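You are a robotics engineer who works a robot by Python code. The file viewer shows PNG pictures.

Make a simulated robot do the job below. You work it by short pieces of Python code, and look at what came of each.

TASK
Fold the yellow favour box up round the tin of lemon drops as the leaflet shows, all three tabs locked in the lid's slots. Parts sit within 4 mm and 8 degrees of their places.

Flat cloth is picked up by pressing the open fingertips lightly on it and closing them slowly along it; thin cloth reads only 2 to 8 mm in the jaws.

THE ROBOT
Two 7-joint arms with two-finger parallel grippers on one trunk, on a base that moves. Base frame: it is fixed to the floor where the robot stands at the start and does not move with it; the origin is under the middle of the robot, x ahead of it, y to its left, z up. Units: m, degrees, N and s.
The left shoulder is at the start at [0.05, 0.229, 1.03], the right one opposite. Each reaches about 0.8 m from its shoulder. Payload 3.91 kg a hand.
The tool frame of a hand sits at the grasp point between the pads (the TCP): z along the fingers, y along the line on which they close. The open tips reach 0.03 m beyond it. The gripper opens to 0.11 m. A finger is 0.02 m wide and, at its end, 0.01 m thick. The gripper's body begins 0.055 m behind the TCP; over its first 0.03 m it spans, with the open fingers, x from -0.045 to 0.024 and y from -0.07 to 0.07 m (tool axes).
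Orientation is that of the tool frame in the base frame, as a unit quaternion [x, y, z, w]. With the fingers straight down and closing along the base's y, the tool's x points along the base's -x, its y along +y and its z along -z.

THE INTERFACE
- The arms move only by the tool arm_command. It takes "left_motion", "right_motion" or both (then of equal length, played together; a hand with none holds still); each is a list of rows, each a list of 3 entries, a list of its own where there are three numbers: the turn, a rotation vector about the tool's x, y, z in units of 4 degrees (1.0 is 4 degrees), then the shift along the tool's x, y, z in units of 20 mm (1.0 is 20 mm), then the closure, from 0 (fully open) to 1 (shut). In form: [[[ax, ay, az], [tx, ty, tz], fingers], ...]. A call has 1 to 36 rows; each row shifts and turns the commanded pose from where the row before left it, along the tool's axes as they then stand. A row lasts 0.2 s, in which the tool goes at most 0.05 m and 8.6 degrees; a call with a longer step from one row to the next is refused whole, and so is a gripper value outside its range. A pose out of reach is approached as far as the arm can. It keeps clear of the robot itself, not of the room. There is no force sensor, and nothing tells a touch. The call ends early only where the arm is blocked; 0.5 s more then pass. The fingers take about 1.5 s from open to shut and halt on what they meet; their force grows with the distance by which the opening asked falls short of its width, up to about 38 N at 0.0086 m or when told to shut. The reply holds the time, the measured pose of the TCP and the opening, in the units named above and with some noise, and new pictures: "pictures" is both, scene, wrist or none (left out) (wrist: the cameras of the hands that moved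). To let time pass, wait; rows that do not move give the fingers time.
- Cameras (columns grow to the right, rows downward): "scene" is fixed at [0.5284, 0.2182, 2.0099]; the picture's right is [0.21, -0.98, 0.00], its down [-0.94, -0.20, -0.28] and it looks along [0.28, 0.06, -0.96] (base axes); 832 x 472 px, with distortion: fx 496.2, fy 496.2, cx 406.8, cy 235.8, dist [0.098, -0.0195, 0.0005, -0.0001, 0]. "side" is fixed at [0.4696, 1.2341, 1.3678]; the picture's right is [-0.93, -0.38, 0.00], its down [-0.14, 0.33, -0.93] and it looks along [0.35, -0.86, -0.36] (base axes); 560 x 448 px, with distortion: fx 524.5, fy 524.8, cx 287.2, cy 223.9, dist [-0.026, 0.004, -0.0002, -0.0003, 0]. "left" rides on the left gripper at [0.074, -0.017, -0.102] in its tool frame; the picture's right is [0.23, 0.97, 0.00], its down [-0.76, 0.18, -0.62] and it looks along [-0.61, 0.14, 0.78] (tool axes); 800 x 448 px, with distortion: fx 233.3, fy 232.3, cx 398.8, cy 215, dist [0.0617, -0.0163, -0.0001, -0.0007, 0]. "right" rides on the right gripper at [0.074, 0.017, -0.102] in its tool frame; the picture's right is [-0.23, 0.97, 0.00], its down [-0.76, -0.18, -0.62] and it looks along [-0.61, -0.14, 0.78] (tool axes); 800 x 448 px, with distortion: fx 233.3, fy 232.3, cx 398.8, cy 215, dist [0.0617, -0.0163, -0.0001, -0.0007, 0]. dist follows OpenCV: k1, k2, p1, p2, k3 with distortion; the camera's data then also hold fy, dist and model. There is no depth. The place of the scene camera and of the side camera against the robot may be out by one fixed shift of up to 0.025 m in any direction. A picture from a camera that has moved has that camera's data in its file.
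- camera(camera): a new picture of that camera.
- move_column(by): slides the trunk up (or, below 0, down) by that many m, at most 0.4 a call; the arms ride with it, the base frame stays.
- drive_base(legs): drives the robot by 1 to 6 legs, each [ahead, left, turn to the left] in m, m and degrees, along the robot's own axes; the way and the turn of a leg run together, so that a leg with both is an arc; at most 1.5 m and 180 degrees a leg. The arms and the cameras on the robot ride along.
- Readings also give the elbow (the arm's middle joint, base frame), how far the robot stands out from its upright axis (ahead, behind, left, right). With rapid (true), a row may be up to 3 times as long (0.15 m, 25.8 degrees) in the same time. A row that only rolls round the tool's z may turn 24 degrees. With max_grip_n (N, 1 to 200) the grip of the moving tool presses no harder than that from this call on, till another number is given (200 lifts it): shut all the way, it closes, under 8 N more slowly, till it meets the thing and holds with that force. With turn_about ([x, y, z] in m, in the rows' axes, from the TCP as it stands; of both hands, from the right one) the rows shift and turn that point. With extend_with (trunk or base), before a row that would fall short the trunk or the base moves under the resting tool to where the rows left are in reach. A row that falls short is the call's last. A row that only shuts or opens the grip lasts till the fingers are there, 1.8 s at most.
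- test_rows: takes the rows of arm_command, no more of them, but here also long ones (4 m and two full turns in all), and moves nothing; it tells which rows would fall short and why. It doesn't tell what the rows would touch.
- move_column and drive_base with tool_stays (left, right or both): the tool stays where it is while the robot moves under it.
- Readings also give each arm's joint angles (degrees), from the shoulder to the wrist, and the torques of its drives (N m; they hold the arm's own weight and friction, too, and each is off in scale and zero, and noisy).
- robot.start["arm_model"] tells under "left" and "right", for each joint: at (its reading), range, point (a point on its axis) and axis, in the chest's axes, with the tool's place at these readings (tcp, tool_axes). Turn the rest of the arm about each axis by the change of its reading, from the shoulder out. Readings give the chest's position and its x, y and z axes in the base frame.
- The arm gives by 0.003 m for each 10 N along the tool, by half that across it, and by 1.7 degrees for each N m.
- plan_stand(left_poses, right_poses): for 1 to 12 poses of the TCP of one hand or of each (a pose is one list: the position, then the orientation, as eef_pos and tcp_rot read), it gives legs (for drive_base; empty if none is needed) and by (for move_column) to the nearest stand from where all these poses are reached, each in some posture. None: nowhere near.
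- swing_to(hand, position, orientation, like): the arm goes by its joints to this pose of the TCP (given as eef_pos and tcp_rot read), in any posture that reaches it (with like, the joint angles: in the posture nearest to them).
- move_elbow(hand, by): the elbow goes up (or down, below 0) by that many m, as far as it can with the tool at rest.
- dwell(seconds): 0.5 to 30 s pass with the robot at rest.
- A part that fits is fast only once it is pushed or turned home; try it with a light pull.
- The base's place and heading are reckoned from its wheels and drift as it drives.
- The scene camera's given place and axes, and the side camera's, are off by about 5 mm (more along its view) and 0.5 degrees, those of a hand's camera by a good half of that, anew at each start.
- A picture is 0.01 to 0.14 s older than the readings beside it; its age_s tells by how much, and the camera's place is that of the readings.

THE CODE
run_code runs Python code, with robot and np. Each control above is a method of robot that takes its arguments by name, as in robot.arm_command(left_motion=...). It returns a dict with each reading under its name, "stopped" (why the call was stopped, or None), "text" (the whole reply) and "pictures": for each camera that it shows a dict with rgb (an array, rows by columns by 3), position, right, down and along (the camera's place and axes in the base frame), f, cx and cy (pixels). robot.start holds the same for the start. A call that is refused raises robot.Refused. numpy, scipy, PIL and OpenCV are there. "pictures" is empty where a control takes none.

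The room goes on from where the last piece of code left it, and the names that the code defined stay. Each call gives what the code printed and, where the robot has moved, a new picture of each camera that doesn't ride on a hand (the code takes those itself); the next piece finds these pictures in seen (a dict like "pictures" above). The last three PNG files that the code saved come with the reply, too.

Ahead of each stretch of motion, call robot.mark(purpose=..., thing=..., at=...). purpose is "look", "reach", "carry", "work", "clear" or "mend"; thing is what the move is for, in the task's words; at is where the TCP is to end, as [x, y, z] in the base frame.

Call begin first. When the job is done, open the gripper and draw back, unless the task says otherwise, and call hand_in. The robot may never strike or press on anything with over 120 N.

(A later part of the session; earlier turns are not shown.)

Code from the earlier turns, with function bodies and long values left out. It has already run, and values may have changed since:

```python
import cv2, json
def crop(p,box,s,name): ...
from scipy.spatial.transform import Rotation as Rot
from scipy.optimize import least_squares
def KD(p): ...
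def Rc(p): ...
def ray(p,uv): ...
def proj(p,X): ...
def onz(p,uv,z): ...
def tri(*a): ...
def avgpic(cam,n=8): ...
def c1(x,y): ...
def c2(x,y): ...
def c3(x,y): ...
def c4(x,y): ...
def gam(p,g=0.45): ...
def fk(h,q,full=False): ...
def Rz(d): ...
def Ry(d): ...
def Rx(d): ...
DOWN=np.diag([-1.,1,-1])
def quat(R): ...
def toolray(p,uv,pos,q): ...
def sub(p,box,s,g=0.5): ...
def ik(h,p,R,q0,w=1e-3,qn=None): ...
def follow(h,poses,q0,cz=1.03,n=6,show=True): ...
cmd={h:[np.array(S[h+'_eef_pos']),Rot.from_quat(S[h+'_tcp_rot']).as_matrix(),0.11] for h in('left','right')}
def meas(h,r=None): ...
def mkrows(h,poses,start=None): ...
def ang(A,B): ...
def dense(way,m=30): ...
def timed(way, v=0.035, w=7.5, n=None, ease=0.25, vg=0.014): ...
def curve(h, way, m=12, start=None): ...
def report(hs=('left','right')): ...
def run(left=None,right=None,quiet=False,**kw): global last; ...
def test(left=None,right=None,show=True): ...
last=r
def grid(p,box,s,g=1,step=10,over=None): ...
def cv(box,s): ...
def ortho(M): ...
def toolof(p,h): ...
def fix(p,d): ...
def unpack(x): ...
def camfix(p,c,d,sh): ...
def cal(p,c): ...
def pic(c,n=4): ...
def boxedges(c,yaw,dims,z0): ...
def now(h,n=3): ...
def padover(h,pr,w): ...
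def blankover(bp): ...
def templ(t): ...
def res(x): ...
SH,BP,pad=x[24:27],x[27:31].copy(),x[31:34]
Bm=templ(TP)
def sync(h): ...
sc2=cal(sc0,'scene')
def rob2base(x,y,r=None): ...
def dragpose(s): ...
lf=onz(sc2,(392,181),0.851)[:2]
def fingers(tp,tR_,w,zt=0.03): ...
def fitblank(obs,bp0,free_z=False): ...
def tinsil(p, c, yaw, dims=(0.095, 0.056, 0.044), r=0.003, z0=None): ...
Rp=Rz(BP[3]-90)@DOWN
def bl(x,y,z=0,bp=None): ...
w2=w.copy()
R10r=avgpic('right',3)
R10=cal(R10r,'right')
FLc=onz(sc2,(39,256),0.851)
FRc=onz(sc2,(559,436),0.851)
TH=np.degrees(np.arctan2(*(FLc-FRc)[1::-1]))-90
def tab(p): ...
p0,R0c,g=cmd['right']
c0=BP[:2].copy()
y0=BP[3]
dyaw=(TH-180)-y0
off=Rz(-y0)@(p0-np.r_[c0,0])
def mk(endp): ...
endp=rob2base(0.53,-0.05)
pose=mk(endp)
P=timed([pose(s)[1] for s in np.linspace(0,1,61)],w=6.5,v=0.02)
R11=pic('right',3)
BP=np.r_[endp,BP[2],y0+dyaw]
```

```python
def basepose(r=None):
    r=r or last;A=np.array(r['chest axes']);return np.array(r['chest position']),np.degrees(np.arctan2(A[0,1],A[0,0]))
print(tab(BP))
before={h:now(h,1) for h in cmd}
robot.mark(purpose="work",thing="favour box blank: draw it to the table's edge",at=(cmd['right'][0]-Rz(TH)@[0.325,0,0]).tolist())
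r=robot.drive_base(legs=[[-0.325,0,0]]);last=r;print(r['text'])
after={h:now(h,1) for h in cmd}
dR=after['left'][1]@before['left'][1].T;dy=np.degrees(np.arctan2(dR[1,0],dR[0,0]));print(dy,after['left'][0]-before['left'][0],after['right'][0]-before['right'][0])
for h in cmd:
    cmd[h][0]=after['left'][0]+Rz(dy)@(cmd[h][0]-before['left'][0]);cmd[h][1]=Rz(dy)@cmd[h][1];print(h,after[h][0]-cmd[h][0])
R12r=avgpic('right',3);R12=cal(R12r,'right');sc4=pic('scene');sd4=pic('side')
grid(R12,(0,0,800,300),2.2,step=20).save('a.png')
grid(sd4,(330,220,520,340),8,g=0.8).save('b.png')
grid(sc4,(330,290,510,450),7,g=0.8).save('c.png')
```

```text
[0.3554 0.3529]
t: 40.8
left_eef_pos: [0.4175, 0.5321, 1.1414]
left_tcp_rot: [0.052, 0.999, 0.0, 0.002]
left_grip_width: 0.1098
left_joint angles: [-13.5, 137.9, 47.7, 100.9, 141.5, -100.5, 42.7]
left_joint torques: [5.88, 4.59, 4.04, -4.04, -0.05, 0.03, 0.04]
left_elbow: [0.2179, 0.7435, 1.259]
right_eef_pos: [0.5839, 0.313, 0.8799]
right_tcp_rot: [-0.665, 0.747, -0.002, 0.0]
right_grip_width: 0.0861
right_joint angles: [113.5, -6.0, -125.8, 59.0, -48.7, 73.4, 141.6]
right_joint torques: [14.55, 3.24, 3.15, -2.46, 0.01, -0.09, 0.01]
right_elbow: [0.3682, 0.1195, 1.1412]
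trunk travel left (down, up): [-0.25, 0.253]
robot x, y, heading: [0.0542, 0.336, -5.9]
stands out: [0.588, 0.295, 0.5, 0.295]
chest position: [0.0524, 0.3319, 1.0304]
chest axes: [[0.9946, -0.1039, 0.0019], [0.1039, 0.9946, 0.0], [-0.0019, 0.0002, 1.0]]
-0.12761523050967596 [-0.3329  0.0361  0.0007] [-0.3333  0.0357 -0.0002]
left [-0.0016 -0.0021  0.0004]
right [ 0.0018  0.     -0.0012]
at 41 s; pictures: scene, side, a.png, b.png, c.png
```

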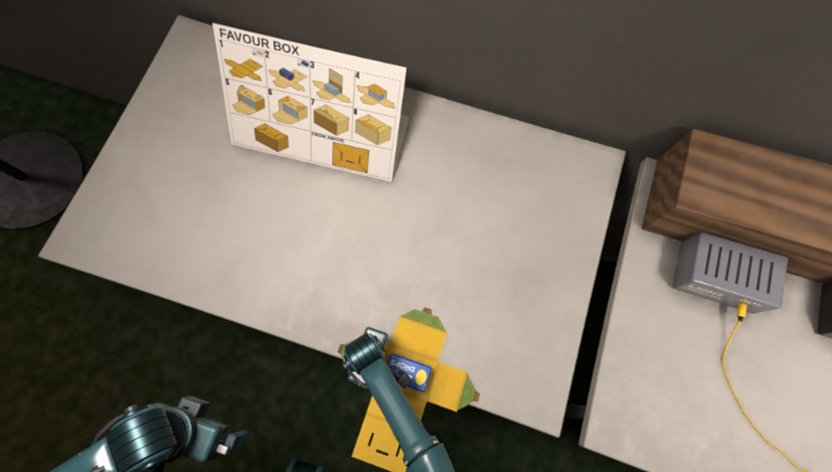

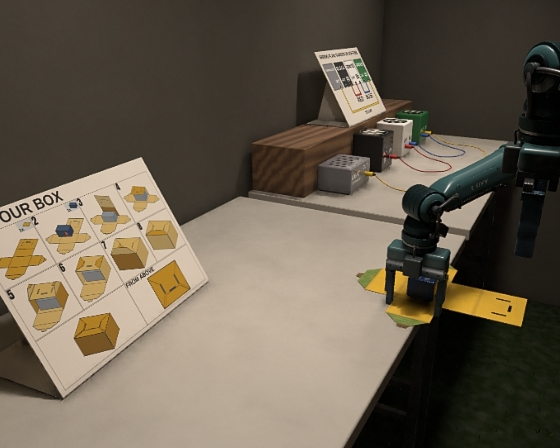

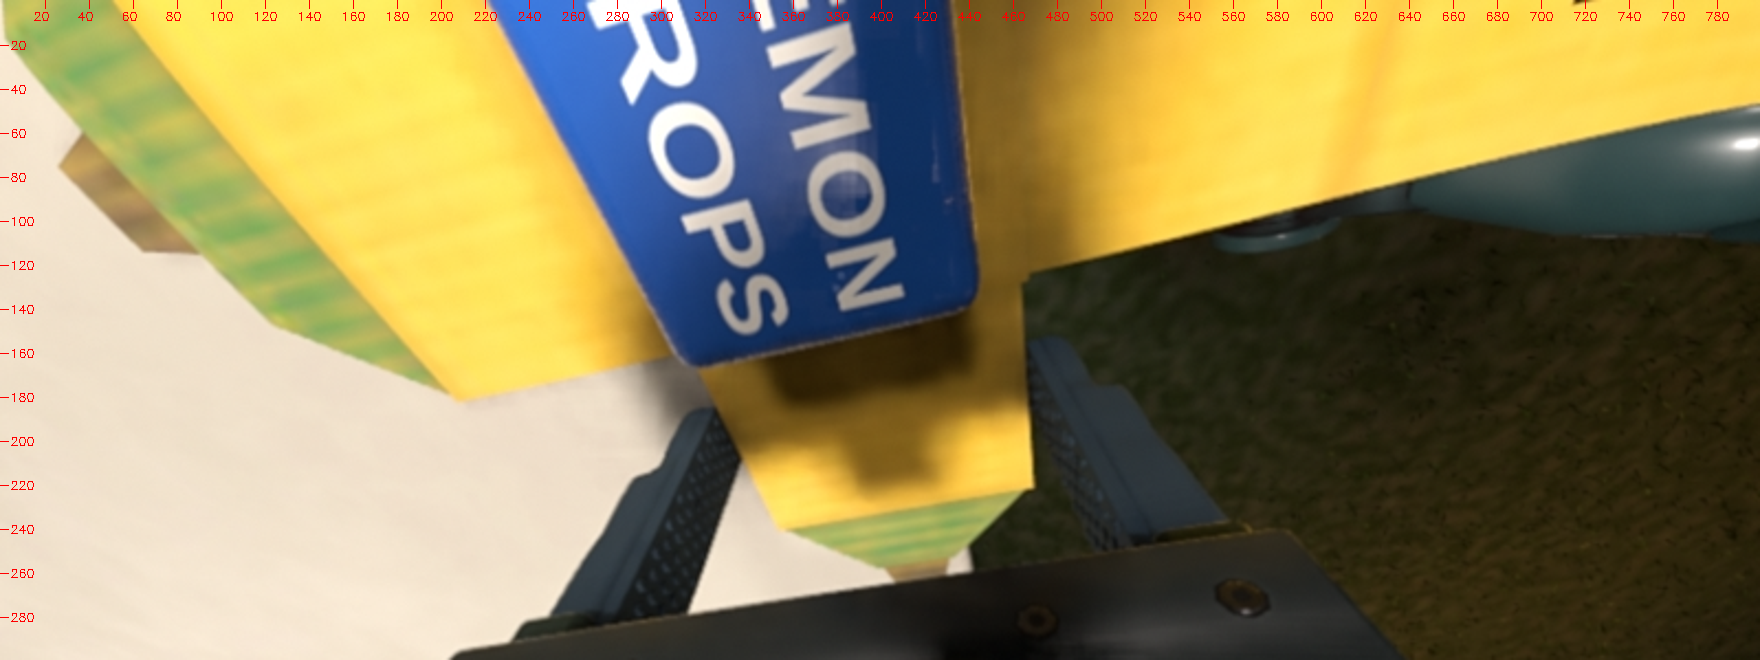

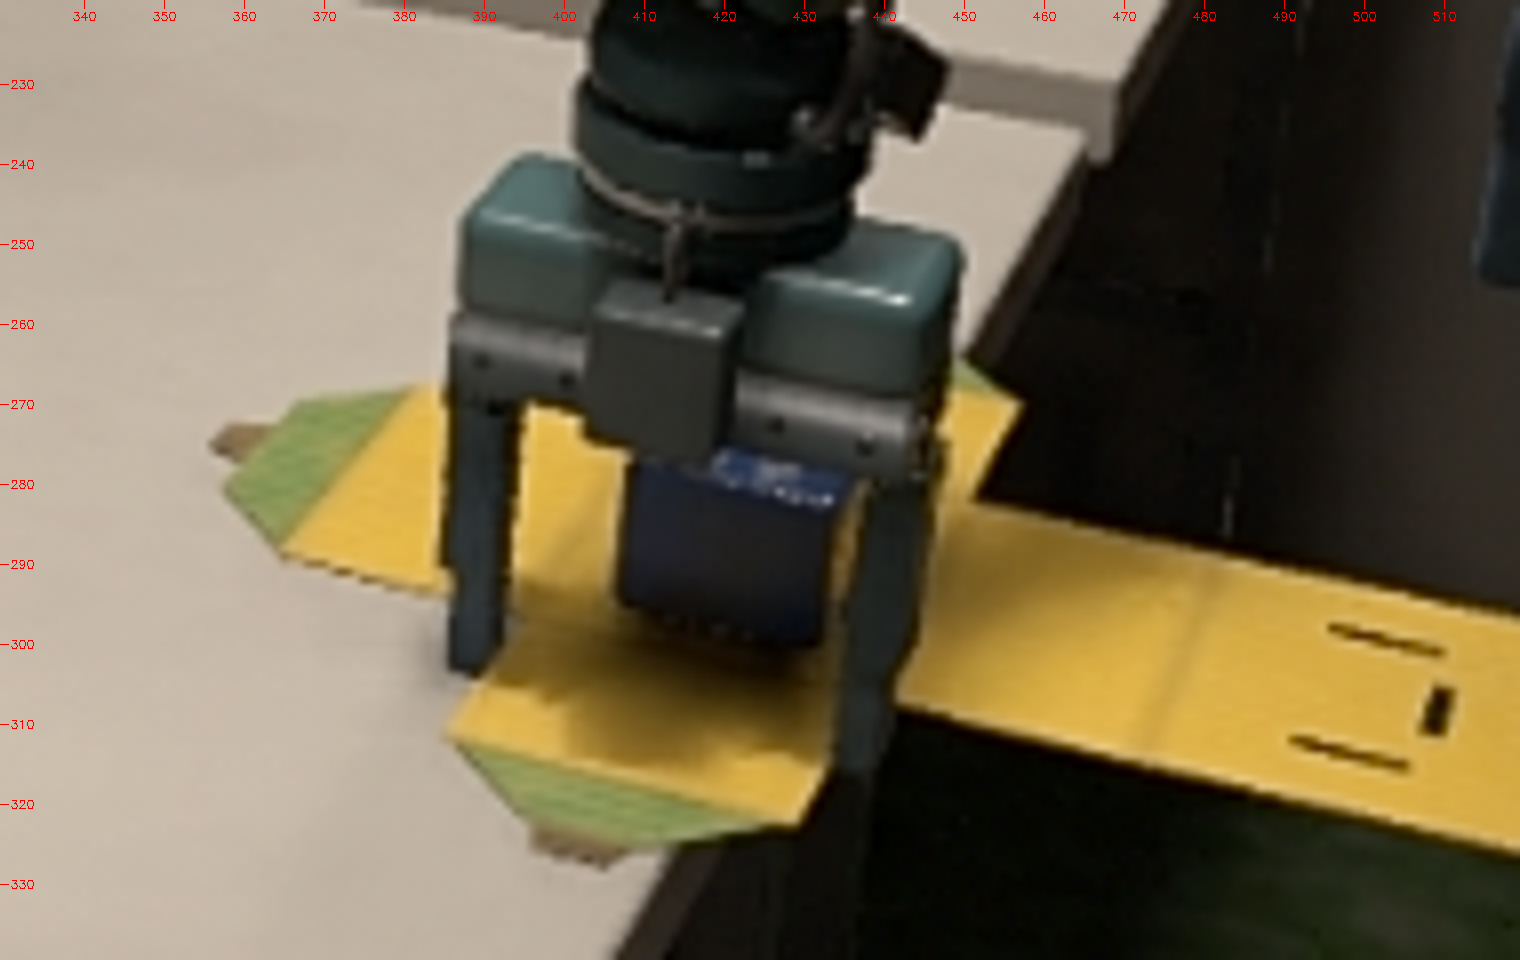

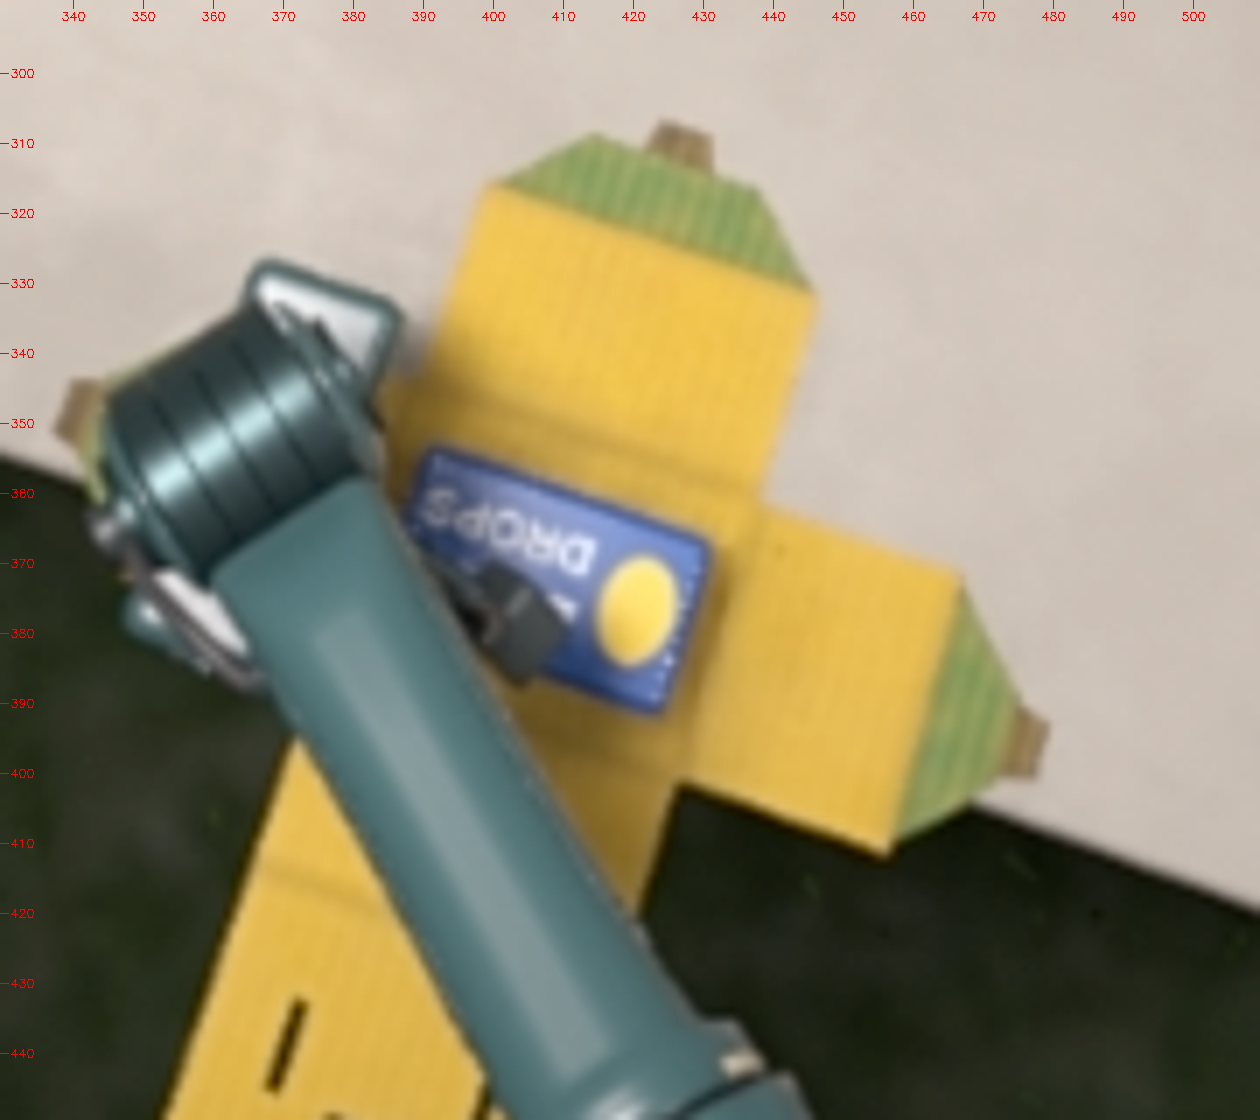

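```python
a=cv((0,0),2.2)
o12={'RwB':a(1035,488),'RwF':a(779,529),'FwR':a(458,402),'FfR':a(268,322),'FtR':a(143,251),'FtL':a(58,164),'cBR':a(1030,282),'FtbR':a(201,254)}
tp,tR_=toolof(R12r,'right')
BPh=fitblank([(R12,o12)],np.r_[tp[:2]+[0,-0.086],BP[2],-186.3],True);print(BPh,tp)
b=cv((330,290),7)
os_={'FwR':b(484,181),'FwL':b(819,291),'FfR':b(592,132),'FfL':b(757,187),'LwF':b(961,573),'LwB':b(888,858),'cBL':b(679,781),'cFL':b(763,503),'LtF':b(1050,723),'LtB':b(1036,777),'FtR':b(662,120),'FtL':b(712,136),'RtF':b(70,380),'RtB':b(53,430)}
BPs=fitblank([(sc4,os_)],BPh);print(BPs)
for uv in (b(0,454),b(85,484),b(975,806),b(1259,908)): print('edge in blank',Rz(-BPs[3])@(onz(sc4,uv,BPs[2]-0.001)-BPs[:3]))
print('edge by hand cam',Rz(-BPh[3])@(onz(R12,a(971,556),BPh[2]-0.001)-BPh[:3]))
def tinfit(p,bp,uvs,x0=(0,0,0),dims=(0.0935,0.0555,0.044)):
    def f(x):
        c=bl(x[0],x[1],bp=bp);X=tinsil(p,c,bp[3]+90+x[2],dims,z0=bp[2])[0];X=np.concatenate([np.linspace(u,v,12) for u,v in zip(X[:-1],X[1:])])
        Y=(X-p['position'])@Rc(p).T;X=X[np.abs(Y[:,:2]/Y[:,2:]).max(1)<1.7]
        poly=proj(p,X).astype(np.float32);return [cv2.pointPolygonTest(poly,(float(u),float(v)),True) for u,v in uvs]
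    s=least_squares(f,x0,x_scale=[1e-3,1e-3,1],diff_step=None,jac=lambda x:np.array([(np.array(f(x+d))-f(x-d))/(2*d.sum()) for d in np.diag([2e-4,2e-4,0.2])]).T);return s.x*[1000,1000,1],np.round(s.fun,1)
print(tinfit(R12,BPh,[a(490,3),a(665,335),a(953,3),a(976,270),a(750,358),a(930,316)]))
a6=cv((270,100),6)
print('before the slide',tinfit(R10,fitblank([(R10,{'RwB':a6(1196,721),'RwF':a6(497,840),'cBR':a6(1188,170)})],np.r_[c0,BP[2],y0]),[a6(0,60),a6(170,360),a6(978,5),a6(1000,170),a6(400,380),a6(880,265)]))
grid(sc4,(380,345,440,400),16,over=tinsil(sc4,BPs,BPs[3]+90,(0.0935,0.0555,0.044))).save('a.png')
```

```text
rms px 0.72
[   0.5762    0.2281    0.8526 -186.0732] [0.5852 0.313  0.879 ]
rms px 0.41
[   0.5713    0.2266    0.8526 -186.1513]
edge in blank [ 0.0202 -0.1794 -0.001 ]
edge in blank [ 0.0204 -0.1499 -0.001 ]
edge in blank [ 0.0222  0.1507 -0.001 ]
edge in blank [ 0.0218  0.2422 -0.001 ]
edge by hand cam [ 0.0198 -0.1562 -0.001 ]
(array([ 2.4707,  0.1045, -0.9492]), array([ 2.1,  2.1,  1.9,  1.7, -1. ,  1. ]))
rms px 0.53
before the slide (array([-2.8689, -0.4598,  1.3198]), array([ 0.2, -0.1, -0. ,  0.1, -0.1,  0.1]))
at 41 s; pictures: a.png
```

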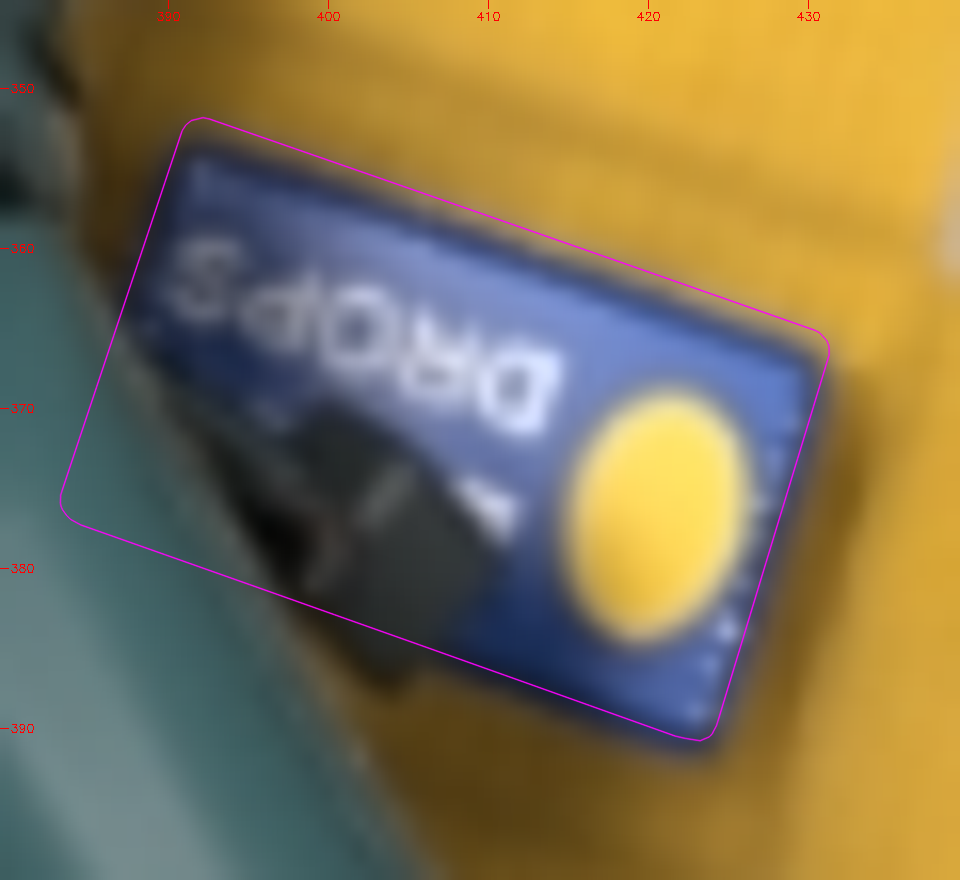

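```python
SHB=SH.copy();SH=SH+np.r_[BPh[:2]-BPs[:2],0]   # fixed cameras in the frame of the wheels' reckoning
BP=BPh.copy();BP[2]=0.852
def bx(X,Y,Z=0): return BP[:3]+Rz(BP[3]+180)@[X,Y,Z]      # X ahead (to the front wall), Y left
def inb(p): return Rz(-BP[3]-180)@(np.array(p)-BP[:3])
U=Rz(BP[3]+180)@[1,0,0]
p,R,g=cmd['right']
robot.mark(purpose="work",thing="favour box blank: ease it back onto the table",at=(p+U*0.0055).tolist())
P=timed(curve('right',[(p+U*0.0055,R,g)]),v=0.002)
run(right=P+[(P[-1][0],R,0.096)]);sync('right')
R13=pic('right',3);BP[:3]+=U*0.0055
c=bx(0.0005,0,0.037)
robot.mark(purpose="mend",thing="tin of lemon drops: centre it on its field",at=c.tolist())
p,R,g=cmd['right'];Rc_=Rz(BP[3]-90)@DOWN
run(right=timed(curve('right',[(p+[0,0,0.007],R,0.096),(bx(0.0005,0.06,0.037),Rc_,0.088),(c,Rc_,0.072)]),v=0.03))
R14r=avgpic('right',3);R14=cal(R14r,'right');print(inb(toolof(R14r,'right')[0]))
grid(R14,(240,30,560,290),5,g=0.8,step=20,over=blankover(BP)[1:]+tinsil(R14,bx(-0.0025,0),BP[3]+89,(0.0935,0.0555,0.044))).save('a.png')
```

```text
t 42.3 rows 6 chest [0.0528, 0.3319, 1.0305]
right p [0.5886 0.3136 0.8792] dev mm [-0.2  1.2 -1. ] deg [-0.1 -0.4 -0.4] grip 0.0958 
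   q [113.0, -6.4, -125.8, 57.5, -48.8, 73.8, 141.2] tq [13.13, 2.78, 2.01, -3.11, -0.38, -0.28, 0.0] elb [0.3706, 0.119, 1.1393]
t 44.0 rows 6 chest [0.053, 0.3322, 1.0304]
right p [0.5831 0.2283 0.8872] dev mm [ 0.9  0.8 -1.8] deg [-0.1  0.3  0.2] grip 0.0755 
   q [116.9, 6.7, -127.5, 69.5, -51.1, 72.1, 137.0] tq [15.46, 1.52, 3.53, -2.88, -0.02, 0.06, 0.03] elb [0.3554, 0.0492, 1.1574]
[0.0037 0.0003 0.0353]
at 44 s; pictures: scene, side, a.png
```

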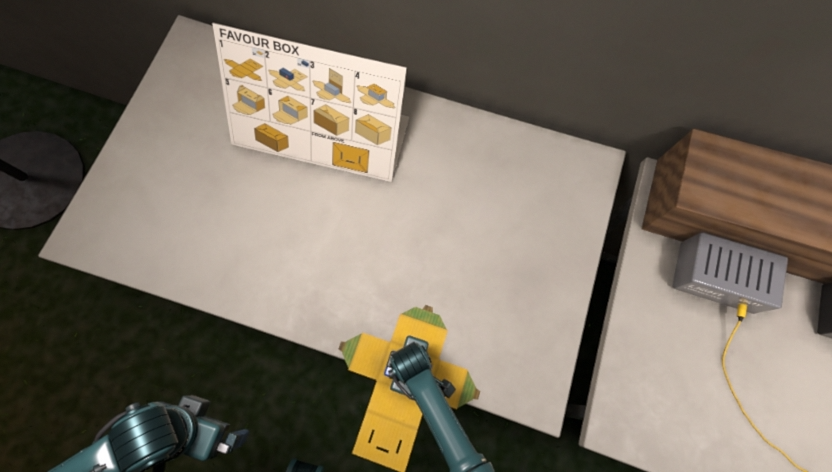

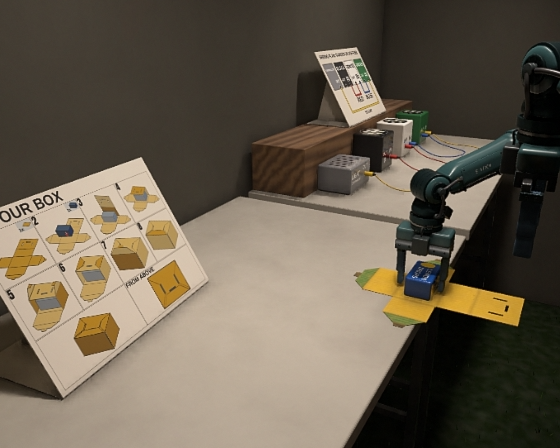

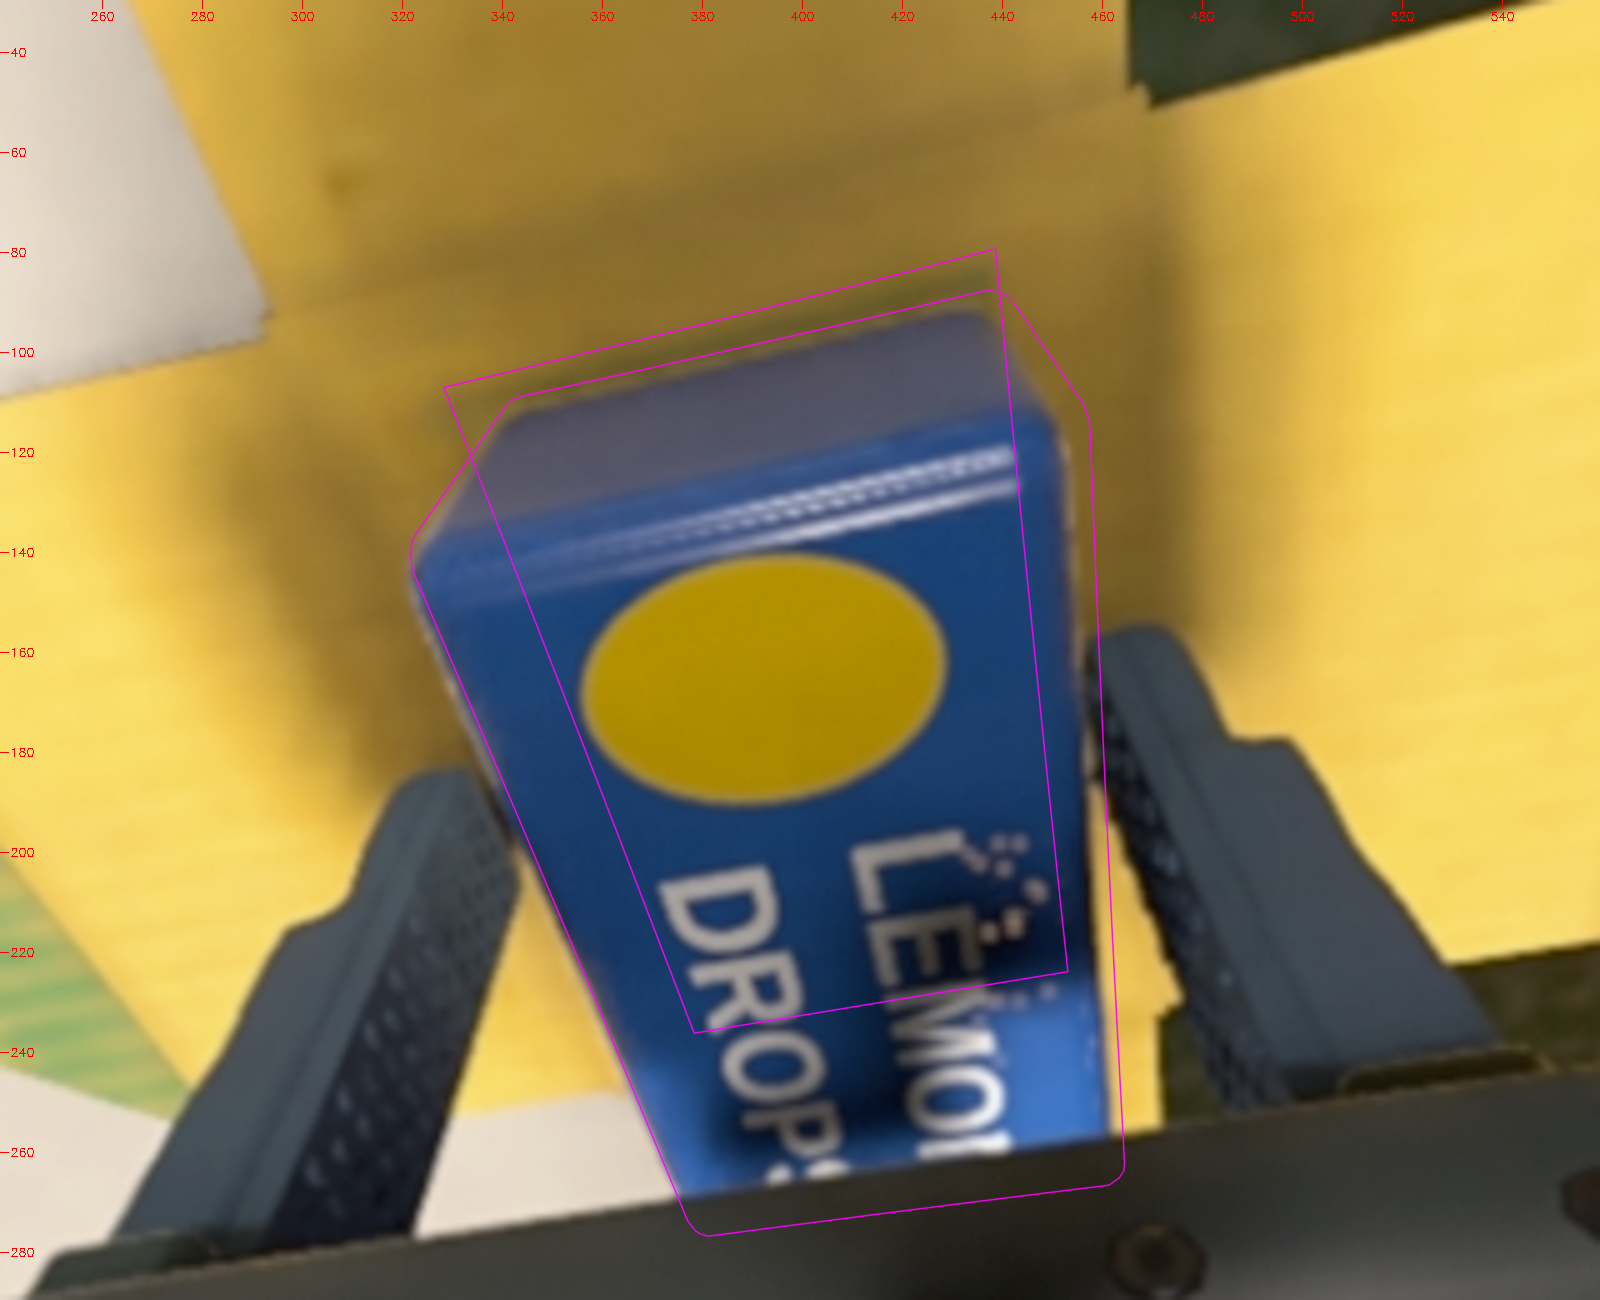

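```python
a=cv((240,30),5)
o14={'cFL':a(260,320),'cBL':a(1145,84),'cBR':a(1183,1008),'nBR':a(1156,1014),'t1':a(993,250)}
print(fitblank([(R14,o14)],BP,True));BP=fitblank([(R14,o14)],BP);print(BP,inb(toolof(R14r,'right')[0]))
print(tinfit(R14,BP,[a(412,600),a(675,1190),a(1068,470),a(1108,1120),a(560,402),a(900,321)],dims=(0.092,0.055,0.044)))
sync('right');c=bx(0.0005,0,0.037);Rc_=Rz(BP[3]-90)@DOWN
run(right=[(c,Rc_,0.066),(c,Rc_,0.062),(c,Rc_,0.059),(c,Rc_,0.057),(c,Rc_,0.0555),(c,Rc_,0.0555)],max_grip_n=10)
R15r=avgpic('right',3);R15=cal(R15r,'right');print(inb(toolof(R15r,'right')[0]))
grid(R15,(240,30,560,290),5,g=0.8,step=20,over=blankover(BP)[1:]+[[bl(*Bm[k])] for k in('cFL','cBL','cBR')]+tinsil(R15,bx(0,0),BP[3]+90,(0.092,0.055,0.044))).save('a.png')
```

```text
rms px 1.11
[   0.5819    0.229     0.851  -185.7194]
rms px 1.21
[   0.5819    0.2288    0.852  -185.7059] [ 0.0036 -0.0011  0.0353]
(array([ 1.4577,  0.8588, -0.898 ]), array([ 0.3,  0.9,  0.2,  0.9,  0.1, -0.1]))
t 47.0 rows 6 chest [0.0529, 0.3323, 1.0304]
right p [0.5823 0.2274 0.8891] dev mm [-0.1 -1.4  0.1] deg [ 0.1  0.2 -0.2] grip 0.0573 
   q [117.3, 7.0, -127.3, 70.1, -51.0, 72.0, 137.3] tq [15.12, 0.95, 3.94, -2.33, 0.06, -0.13, 0.01] elb [0.3578, 0.0483, 1.1575]
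[ 0.0001 -0.0013  0.0378]
at 47 s; pictures: scene, side, a.png
```

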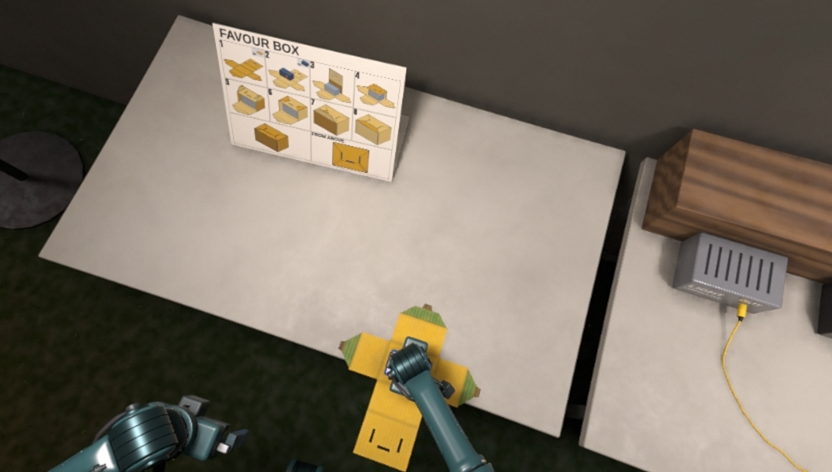

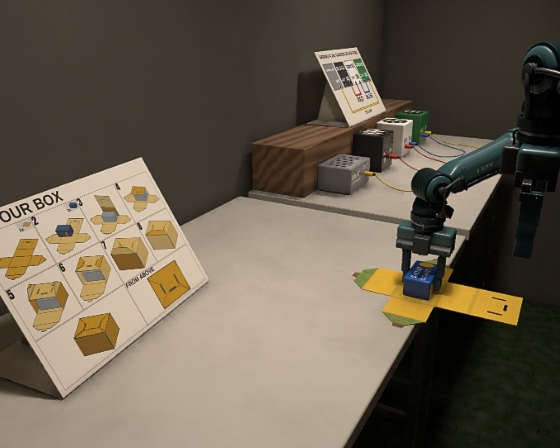

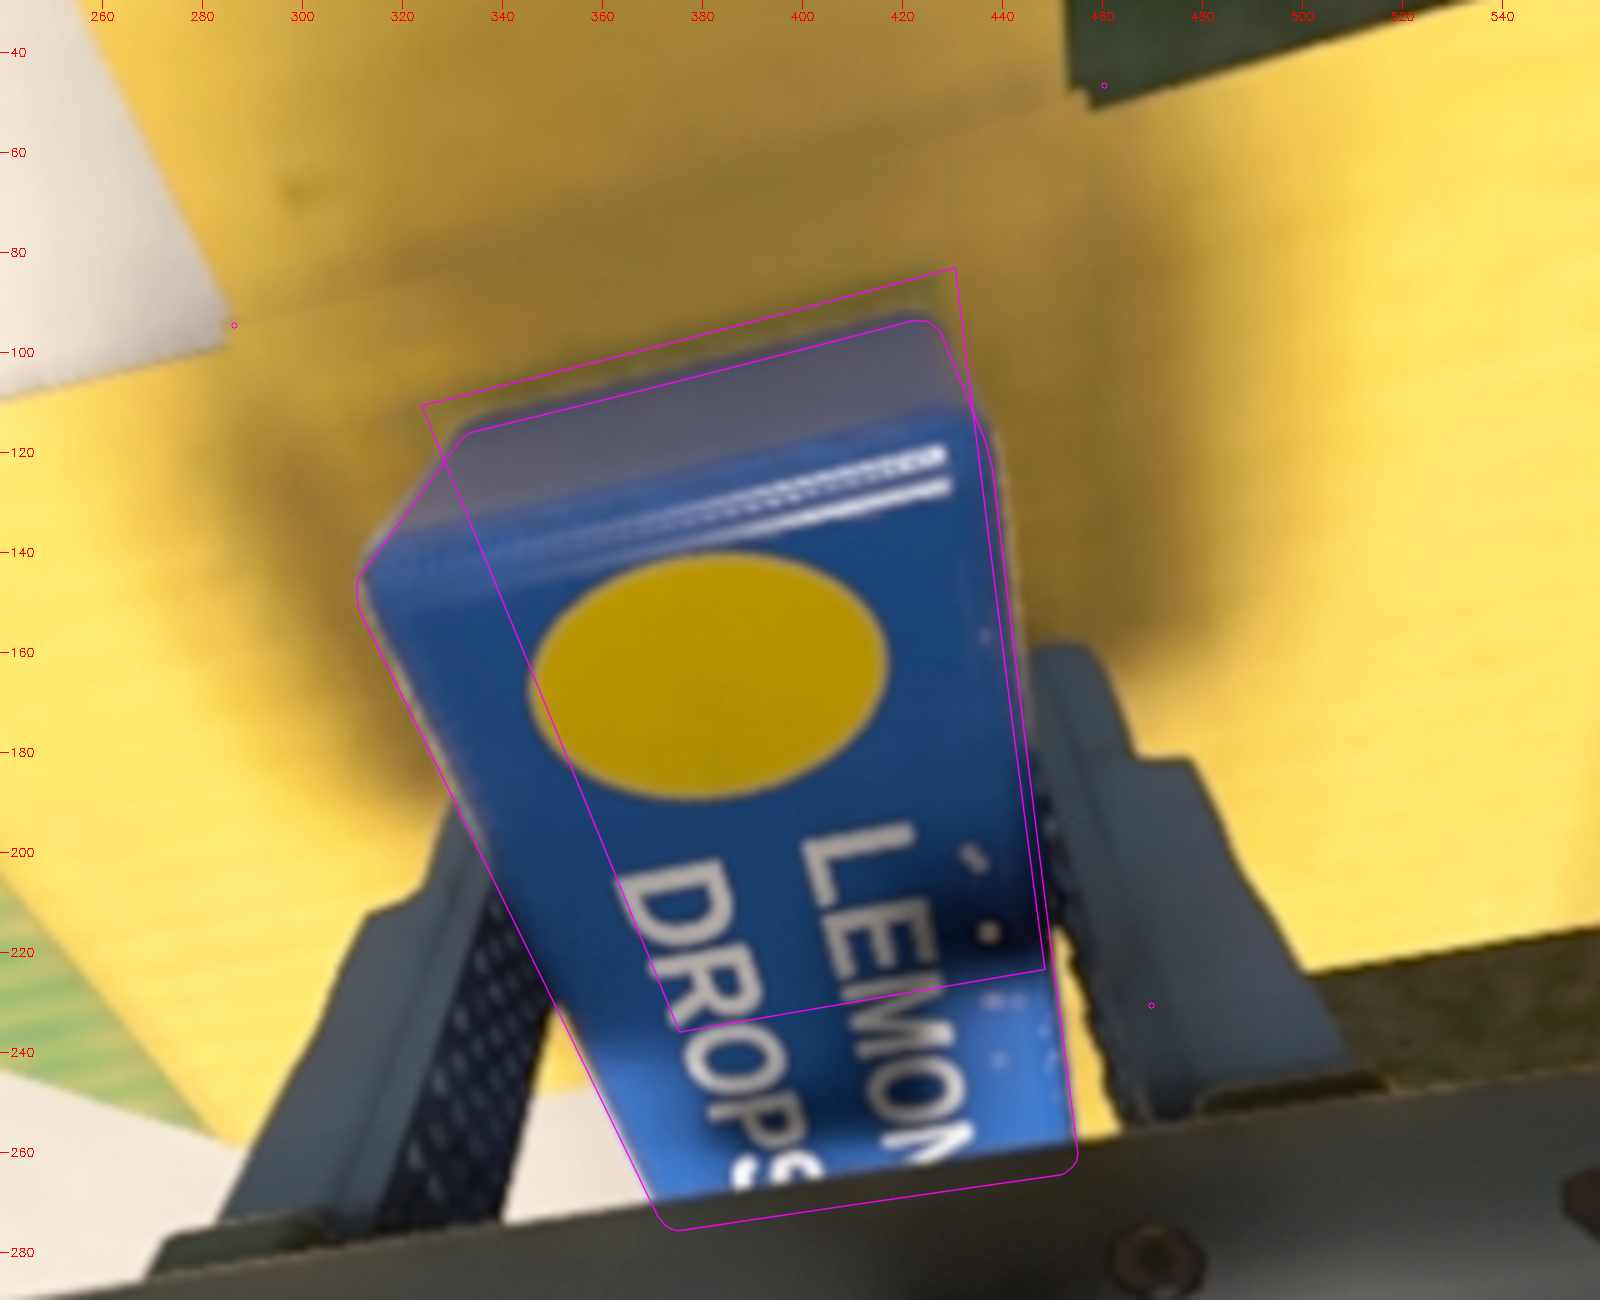

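```python
o15={'cFL':a(221,322),'cBL':a(1086,90),'nBL':a(1068,92),'bBL':a(1091,112)}
BP=fitblank([(R15,o15)],BP);print(BP,tinfit(R15,BP,[a(362,610),a(655,1190),a(1001,470),a(1070,1120),a(520,402),a(860,321)],dims=(0.092,0.055,0.044)))
TIP=0.028
def hp(tip,zd,xd,g):
    RB=Rz(BP[3]+180);z=np.array(zd,float);z/=np.linalg.norm(z);x=np.array(xd,float);x-=z*(x@z);x/=np.linalg.norm(x)
    R=RB@np.array([x,np.cross(z,x),z]).T;return (bx(*tip)-TIP*R[:,2],R,g)
cs=lambda d:np.cos(np.radians(d));sn=lambda d:np.sin(np.radians(d))
A_,B_=0.0454,0.0607;HB,HS,LF=0.0649,0.0666,0.028
def lidpose(a1,a2,s=0.045,Y=0.042,g=0,dz=0):
    d1=np.array([-cs(a1),0,sn(a1)]);d2=np.array([-cs(a1+a2),0,sn(a1+a2)])
    return hp(np.array([-A_,Y,dz])+HB*d1+s*d2,[0,-1,0],d2,g)
def sdir(sg,a): return np.array([0,sg*cs(a),sn(a)])
def sidept(sg,a1,r1,a2=0,r2=0,a3=0,r3=0): return np.array([0,sg*B_,0])+r1*sdir(sg,a1)+r2*sdir(sg,a1+a2)+r3*sdir(sg,a1+a2+a3)
def sidepose(sg,pt,X,a,g): return hp(pt+[X,0,0],[1,0,0],sdir(sg,a),g)
preL=lidpose(0,0,Y=0.085,g=0.03)
PL=timed(curve('left',[hp([-0.165,0.16,0.09],[0,-0.87,-0.5],[-1,0,0],0.06),preL]))
test(left=PL)
test(left=PL[::3]+[preL,lidpose(0,0)]+[lidpose(x,0) for x in range(10,91,10)]+[lidpose(90,x) for x in range(10,101,10)])
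preR=sidepose(-1,sidept(-1,0,0.085),-0.075,0,0.03)
wayR=[hp([0,-0.075,0.02],[0,0,-1],[0,-1,0],0.075),hp([-0.035,-0.14,0.06],[0.6,0,-0.8],[0,-1,0],0.05),hp([-0.07,-0.146,0.03],[1,0,-0.25],[0,-1,0],0.035),preR]
PR=timed(curve('right',wayR));test(right=PR)
seq=[sidepose(-1,sidept(-1,x,0.05),-0.03,x,0) for x in range(0,91,15)]+[sidepose(-1,sidept(-1,90,HS,0,LF,x,0.014),0.012,90+x,0) for x in range(0,121,15)]+[sidepose(-1,sidept(-1,90,HS,x,0.02),0.012,90+x,0) for x in range(0,91,30)]
test(right=PR[::2]+[preR]+seq)
test(left=PL,right=PR)
q=follow('right',[((Rz(-basepose()[1])@(p-np.r_[basepose()[0][:2],0])),Rz(-basepose()[1])@R) for p,R,g in wayR+seq[::2]],last['right_joint angles'],n=3)
q=follow('left',[((Rz(-basepose()[1])@(p-np.r_[basepose()[0][:2],0])),Rz(-basepose()[1])@R) for p,R,g in [preL,lidpose(45,0),lidpose(90,0),lidpose(90,45),lidpose(90,90)]],last['left_joint angles'],n=5)
```

```text
rms px 0.32
[   0.5834    0.2284    0.852  -185.9077] (array([1.9773, 1.145 , 0.0052]), array([-0.6,  1.4, -0.4,  1. , -0.4,  0.4]))
left hand would fall short: row 11, 12, 13, 14, 15 (row 11: joint 1, 5 at its end (1 is at the shoulder); short by 0.009 m and 2.0 degrees; another posture of the arm reaches the last pose; with extend_with the robot looks for a place from which the rows are in reach)
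left hand would fall short: row 5, 6, 7, 8, 9, 10, 11, 12, 13, 14, 15, 16, 17, 18, 19, 20, 21, 22, 23, 24, 25, 26 (row 5: joint 1, 5 at its end (1 is at the shoulder); short by 0.069 m and 16.0 degrees; another posture of the arm reaches the last pose; with extend_with the robot looks for a place from which the rows are in reach)
right hand would fall short: row 13, 14, 15, 16, 17 (row 13: joint 4, 5, 7 at its end (1 is at the shoulder); short by 0.011 m and 6.0 degrees; another posture of the arm reaches the last pose; with extend_with the robot looks for a place from which the rows are in reach)
right hand would fall short: row 7, 8, 9, 10, 11, 12, 13, 14, 15, 16, 17, 18, 19, 20, 24, 25, 26, 27, 28, 29, 30 (row 7: joint 4, 5, 7 at its end (1 is at the shoulder); short by 0.011 m and 6.0 degrees; another posture of the arm reaches the last pose; with extend_with the robot looks for a place from which the rows are in reach)
left hand would fall short: row 11, 12, 13, 14, 15 (row 11: joint 1, 5 at its end (1 is at the shoulder); short by 0.009 m and 2.0 degrees; another posture of the arm reaches the last pose; with extend_with the robot looks for a place from which the rows are in reach)
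right hand would fall short: row 13, 14, 15, 16, 17 (row 13: joint 4, 5, 7 at its end (1 is at the shoulder); short by 0.011 m and 6.0 degrees; another posture of the arm reaches the last pose; with extend_with the robot looks for a place from which the rows are in reach)
[ 121.   17. -130.   77.  -53.   72.  133.] err 0.0 0.0 elbow [ 0.32 -0.31  1.17]
[ 137.   42. -134.  122. -105.   54.  172.] err 0.0 0.0 elbow [ 0.22 -0.42  1.2 ]
[  71.   63.  -80.  143. -164.   80.  172.] err 0.0203 12.0 elbow [ 0.2  -0.49  0.98]
[  71.   65.  -83.  143. -164.   75.  172.] err 0.0458 27.5 elbow [ 0.19 -0.5   0.98]
[  77.   53.  -87.  132. -164.   76.  172.] err 0.044 27.2 elbow [ 0.25 -0.47  0.98]
[ 106.   34. -122.  132. -164.   93.  172.] err 0.0379 19.6 elbow [ 0.31 -0.39  1.09]
[ 118.   12. -143.  130. -164.  100.  172.] err 0.0246 8.7 elbow [ 0.33 -0.28  1.16]
[ 120.    4. -147.  129. -164.  101.  152.] err 0.0105 3.2 elbow [ 0.33 -0.24  1.17]
[ 130.    8. -147.  125. -164.   87.  133.] err 0.0047 1.0 elbow [ 0.3  -0.26  1.21]
[ 129.    7. -147.  124. -164.   88.  104.] err 0.0015 0.6 elbow [ 0.3  -0.25  1.21]
[ 128.    6. -147.  124. -164.   88.   75.] err 0.001 0.5 elbow [ 0.3  -0.25  1.21]
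[ 127.    5. -147.  123. -164.   89.   45.] err 0.0016 0.9 elbow [ 0.31 -0.25  1.2 ]
[ 126.    7. -147.  124. -164.   90.  149.] err 0.0045 2.5 elbow [ 0.31 -0.26  1.2 ]
[ 124.    4. -147.  122. -164.   91.   90.] err 0.0037 1.3 elbow [ 0.32 -0.24  1.19]
[-66. 119.  49. 129. 164. -18.   3.] err 0.0461 25.8 elbow [0.2  0.49 1.08]
[-66. 128.  61. 124. 164. -13.  62.] err 0.0425 22.7 elbow [0.24 0.46 1.11]
[-66. 135.  65. 109. 164. -21. 112.] err 0.0343 24.5 elbow [0.26 0.44 1.12]
[-66. 138.  63. 103. 164. -22. 157.] err 0.0405 27.3 elbow [0.28 0.42 1.12]
[-66. 137.  58. 102. 164. -27. 172.] err 0.0556 39.6 elbow [0.27 0.43 1.12]
at 47 s; pictures: scene, side
```

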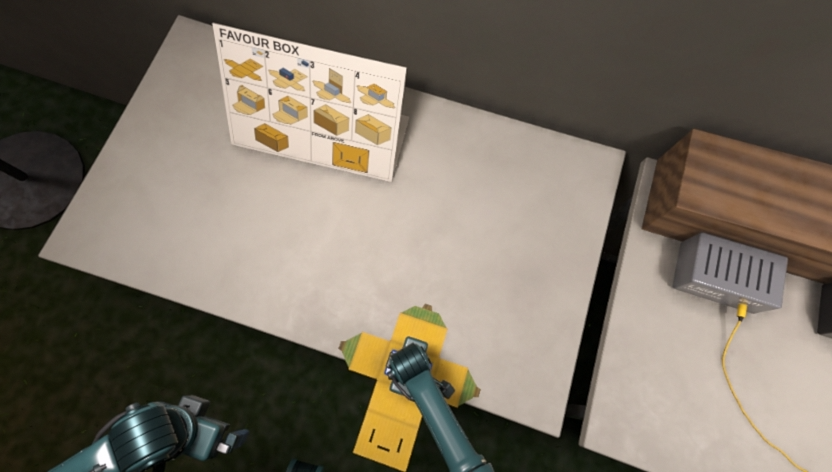

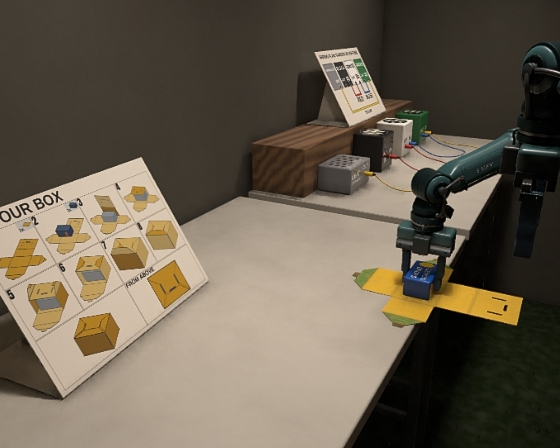

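```python
for h in cmd:
    p,R,Pj=fk(h,np.zeros(7),True);print(h,p,R.round(2).tolist(),np.round(Pj,3).tolist())
    print([np.round(Rot.from_matrix(fk(h,np.eye(7)[i]*10)[1]@R.T).as_rotvec()/np.radians(10),2).tolist() for i in range(7)])
```

```text
left [ 0.05    0.2289 -0.8001] [[-1.0, 0.0, 0.0], [0.0, 1.0, -0.0], [-0.0, -0.0, -1.0]] [[0.05, 0.165, 0.0], [0.05, 0.229, 0.0], [0.05, 0.229, -0.093], [0.07, 0.229, -0.31], [0.05, 0.229, -0.406], [0.05, 0.229, -0.61], [0.05, 0.229, -0.665]]
[[0.0, -1.0, 0.0], [1.0, -0.0, -0.0], [0.0, 0.0, 1.0], [0.0, -1.0, 0.0], [0.0, 0.0, 1.0], [-0.0, -1.0, 0.0], [-0.0, 0.0, 1.0]]
right [ 0.05   -0.2289 -0.8   ] [[-1.0, -0.0, 0.0], [-0.0, 1.0, 0.0], [-0.0, 0.0, -1.0]] [[0.05, -0.165, 0.0], [0.05, -0.229, 0.0], [0.05, -0.229, -0.093], [0.07, -0.229, -0.31], [0.05, -0.229, -0.406], [0.05, -0.229, -0.61], [0.05, -0.229, -0.665]]
[[-0.0, -1.0, -0.0], [-1.0, 0.0, 0.0], [-0.0, 0.0, -1.0], [0.0, -1.0, -0.0], [0.0, 0.0, -1.0], [0.0, -1.0, -0.0], [0.0, 0.0, -1.0]]
at 47 s; pictures: none, as the robot has not moved
```

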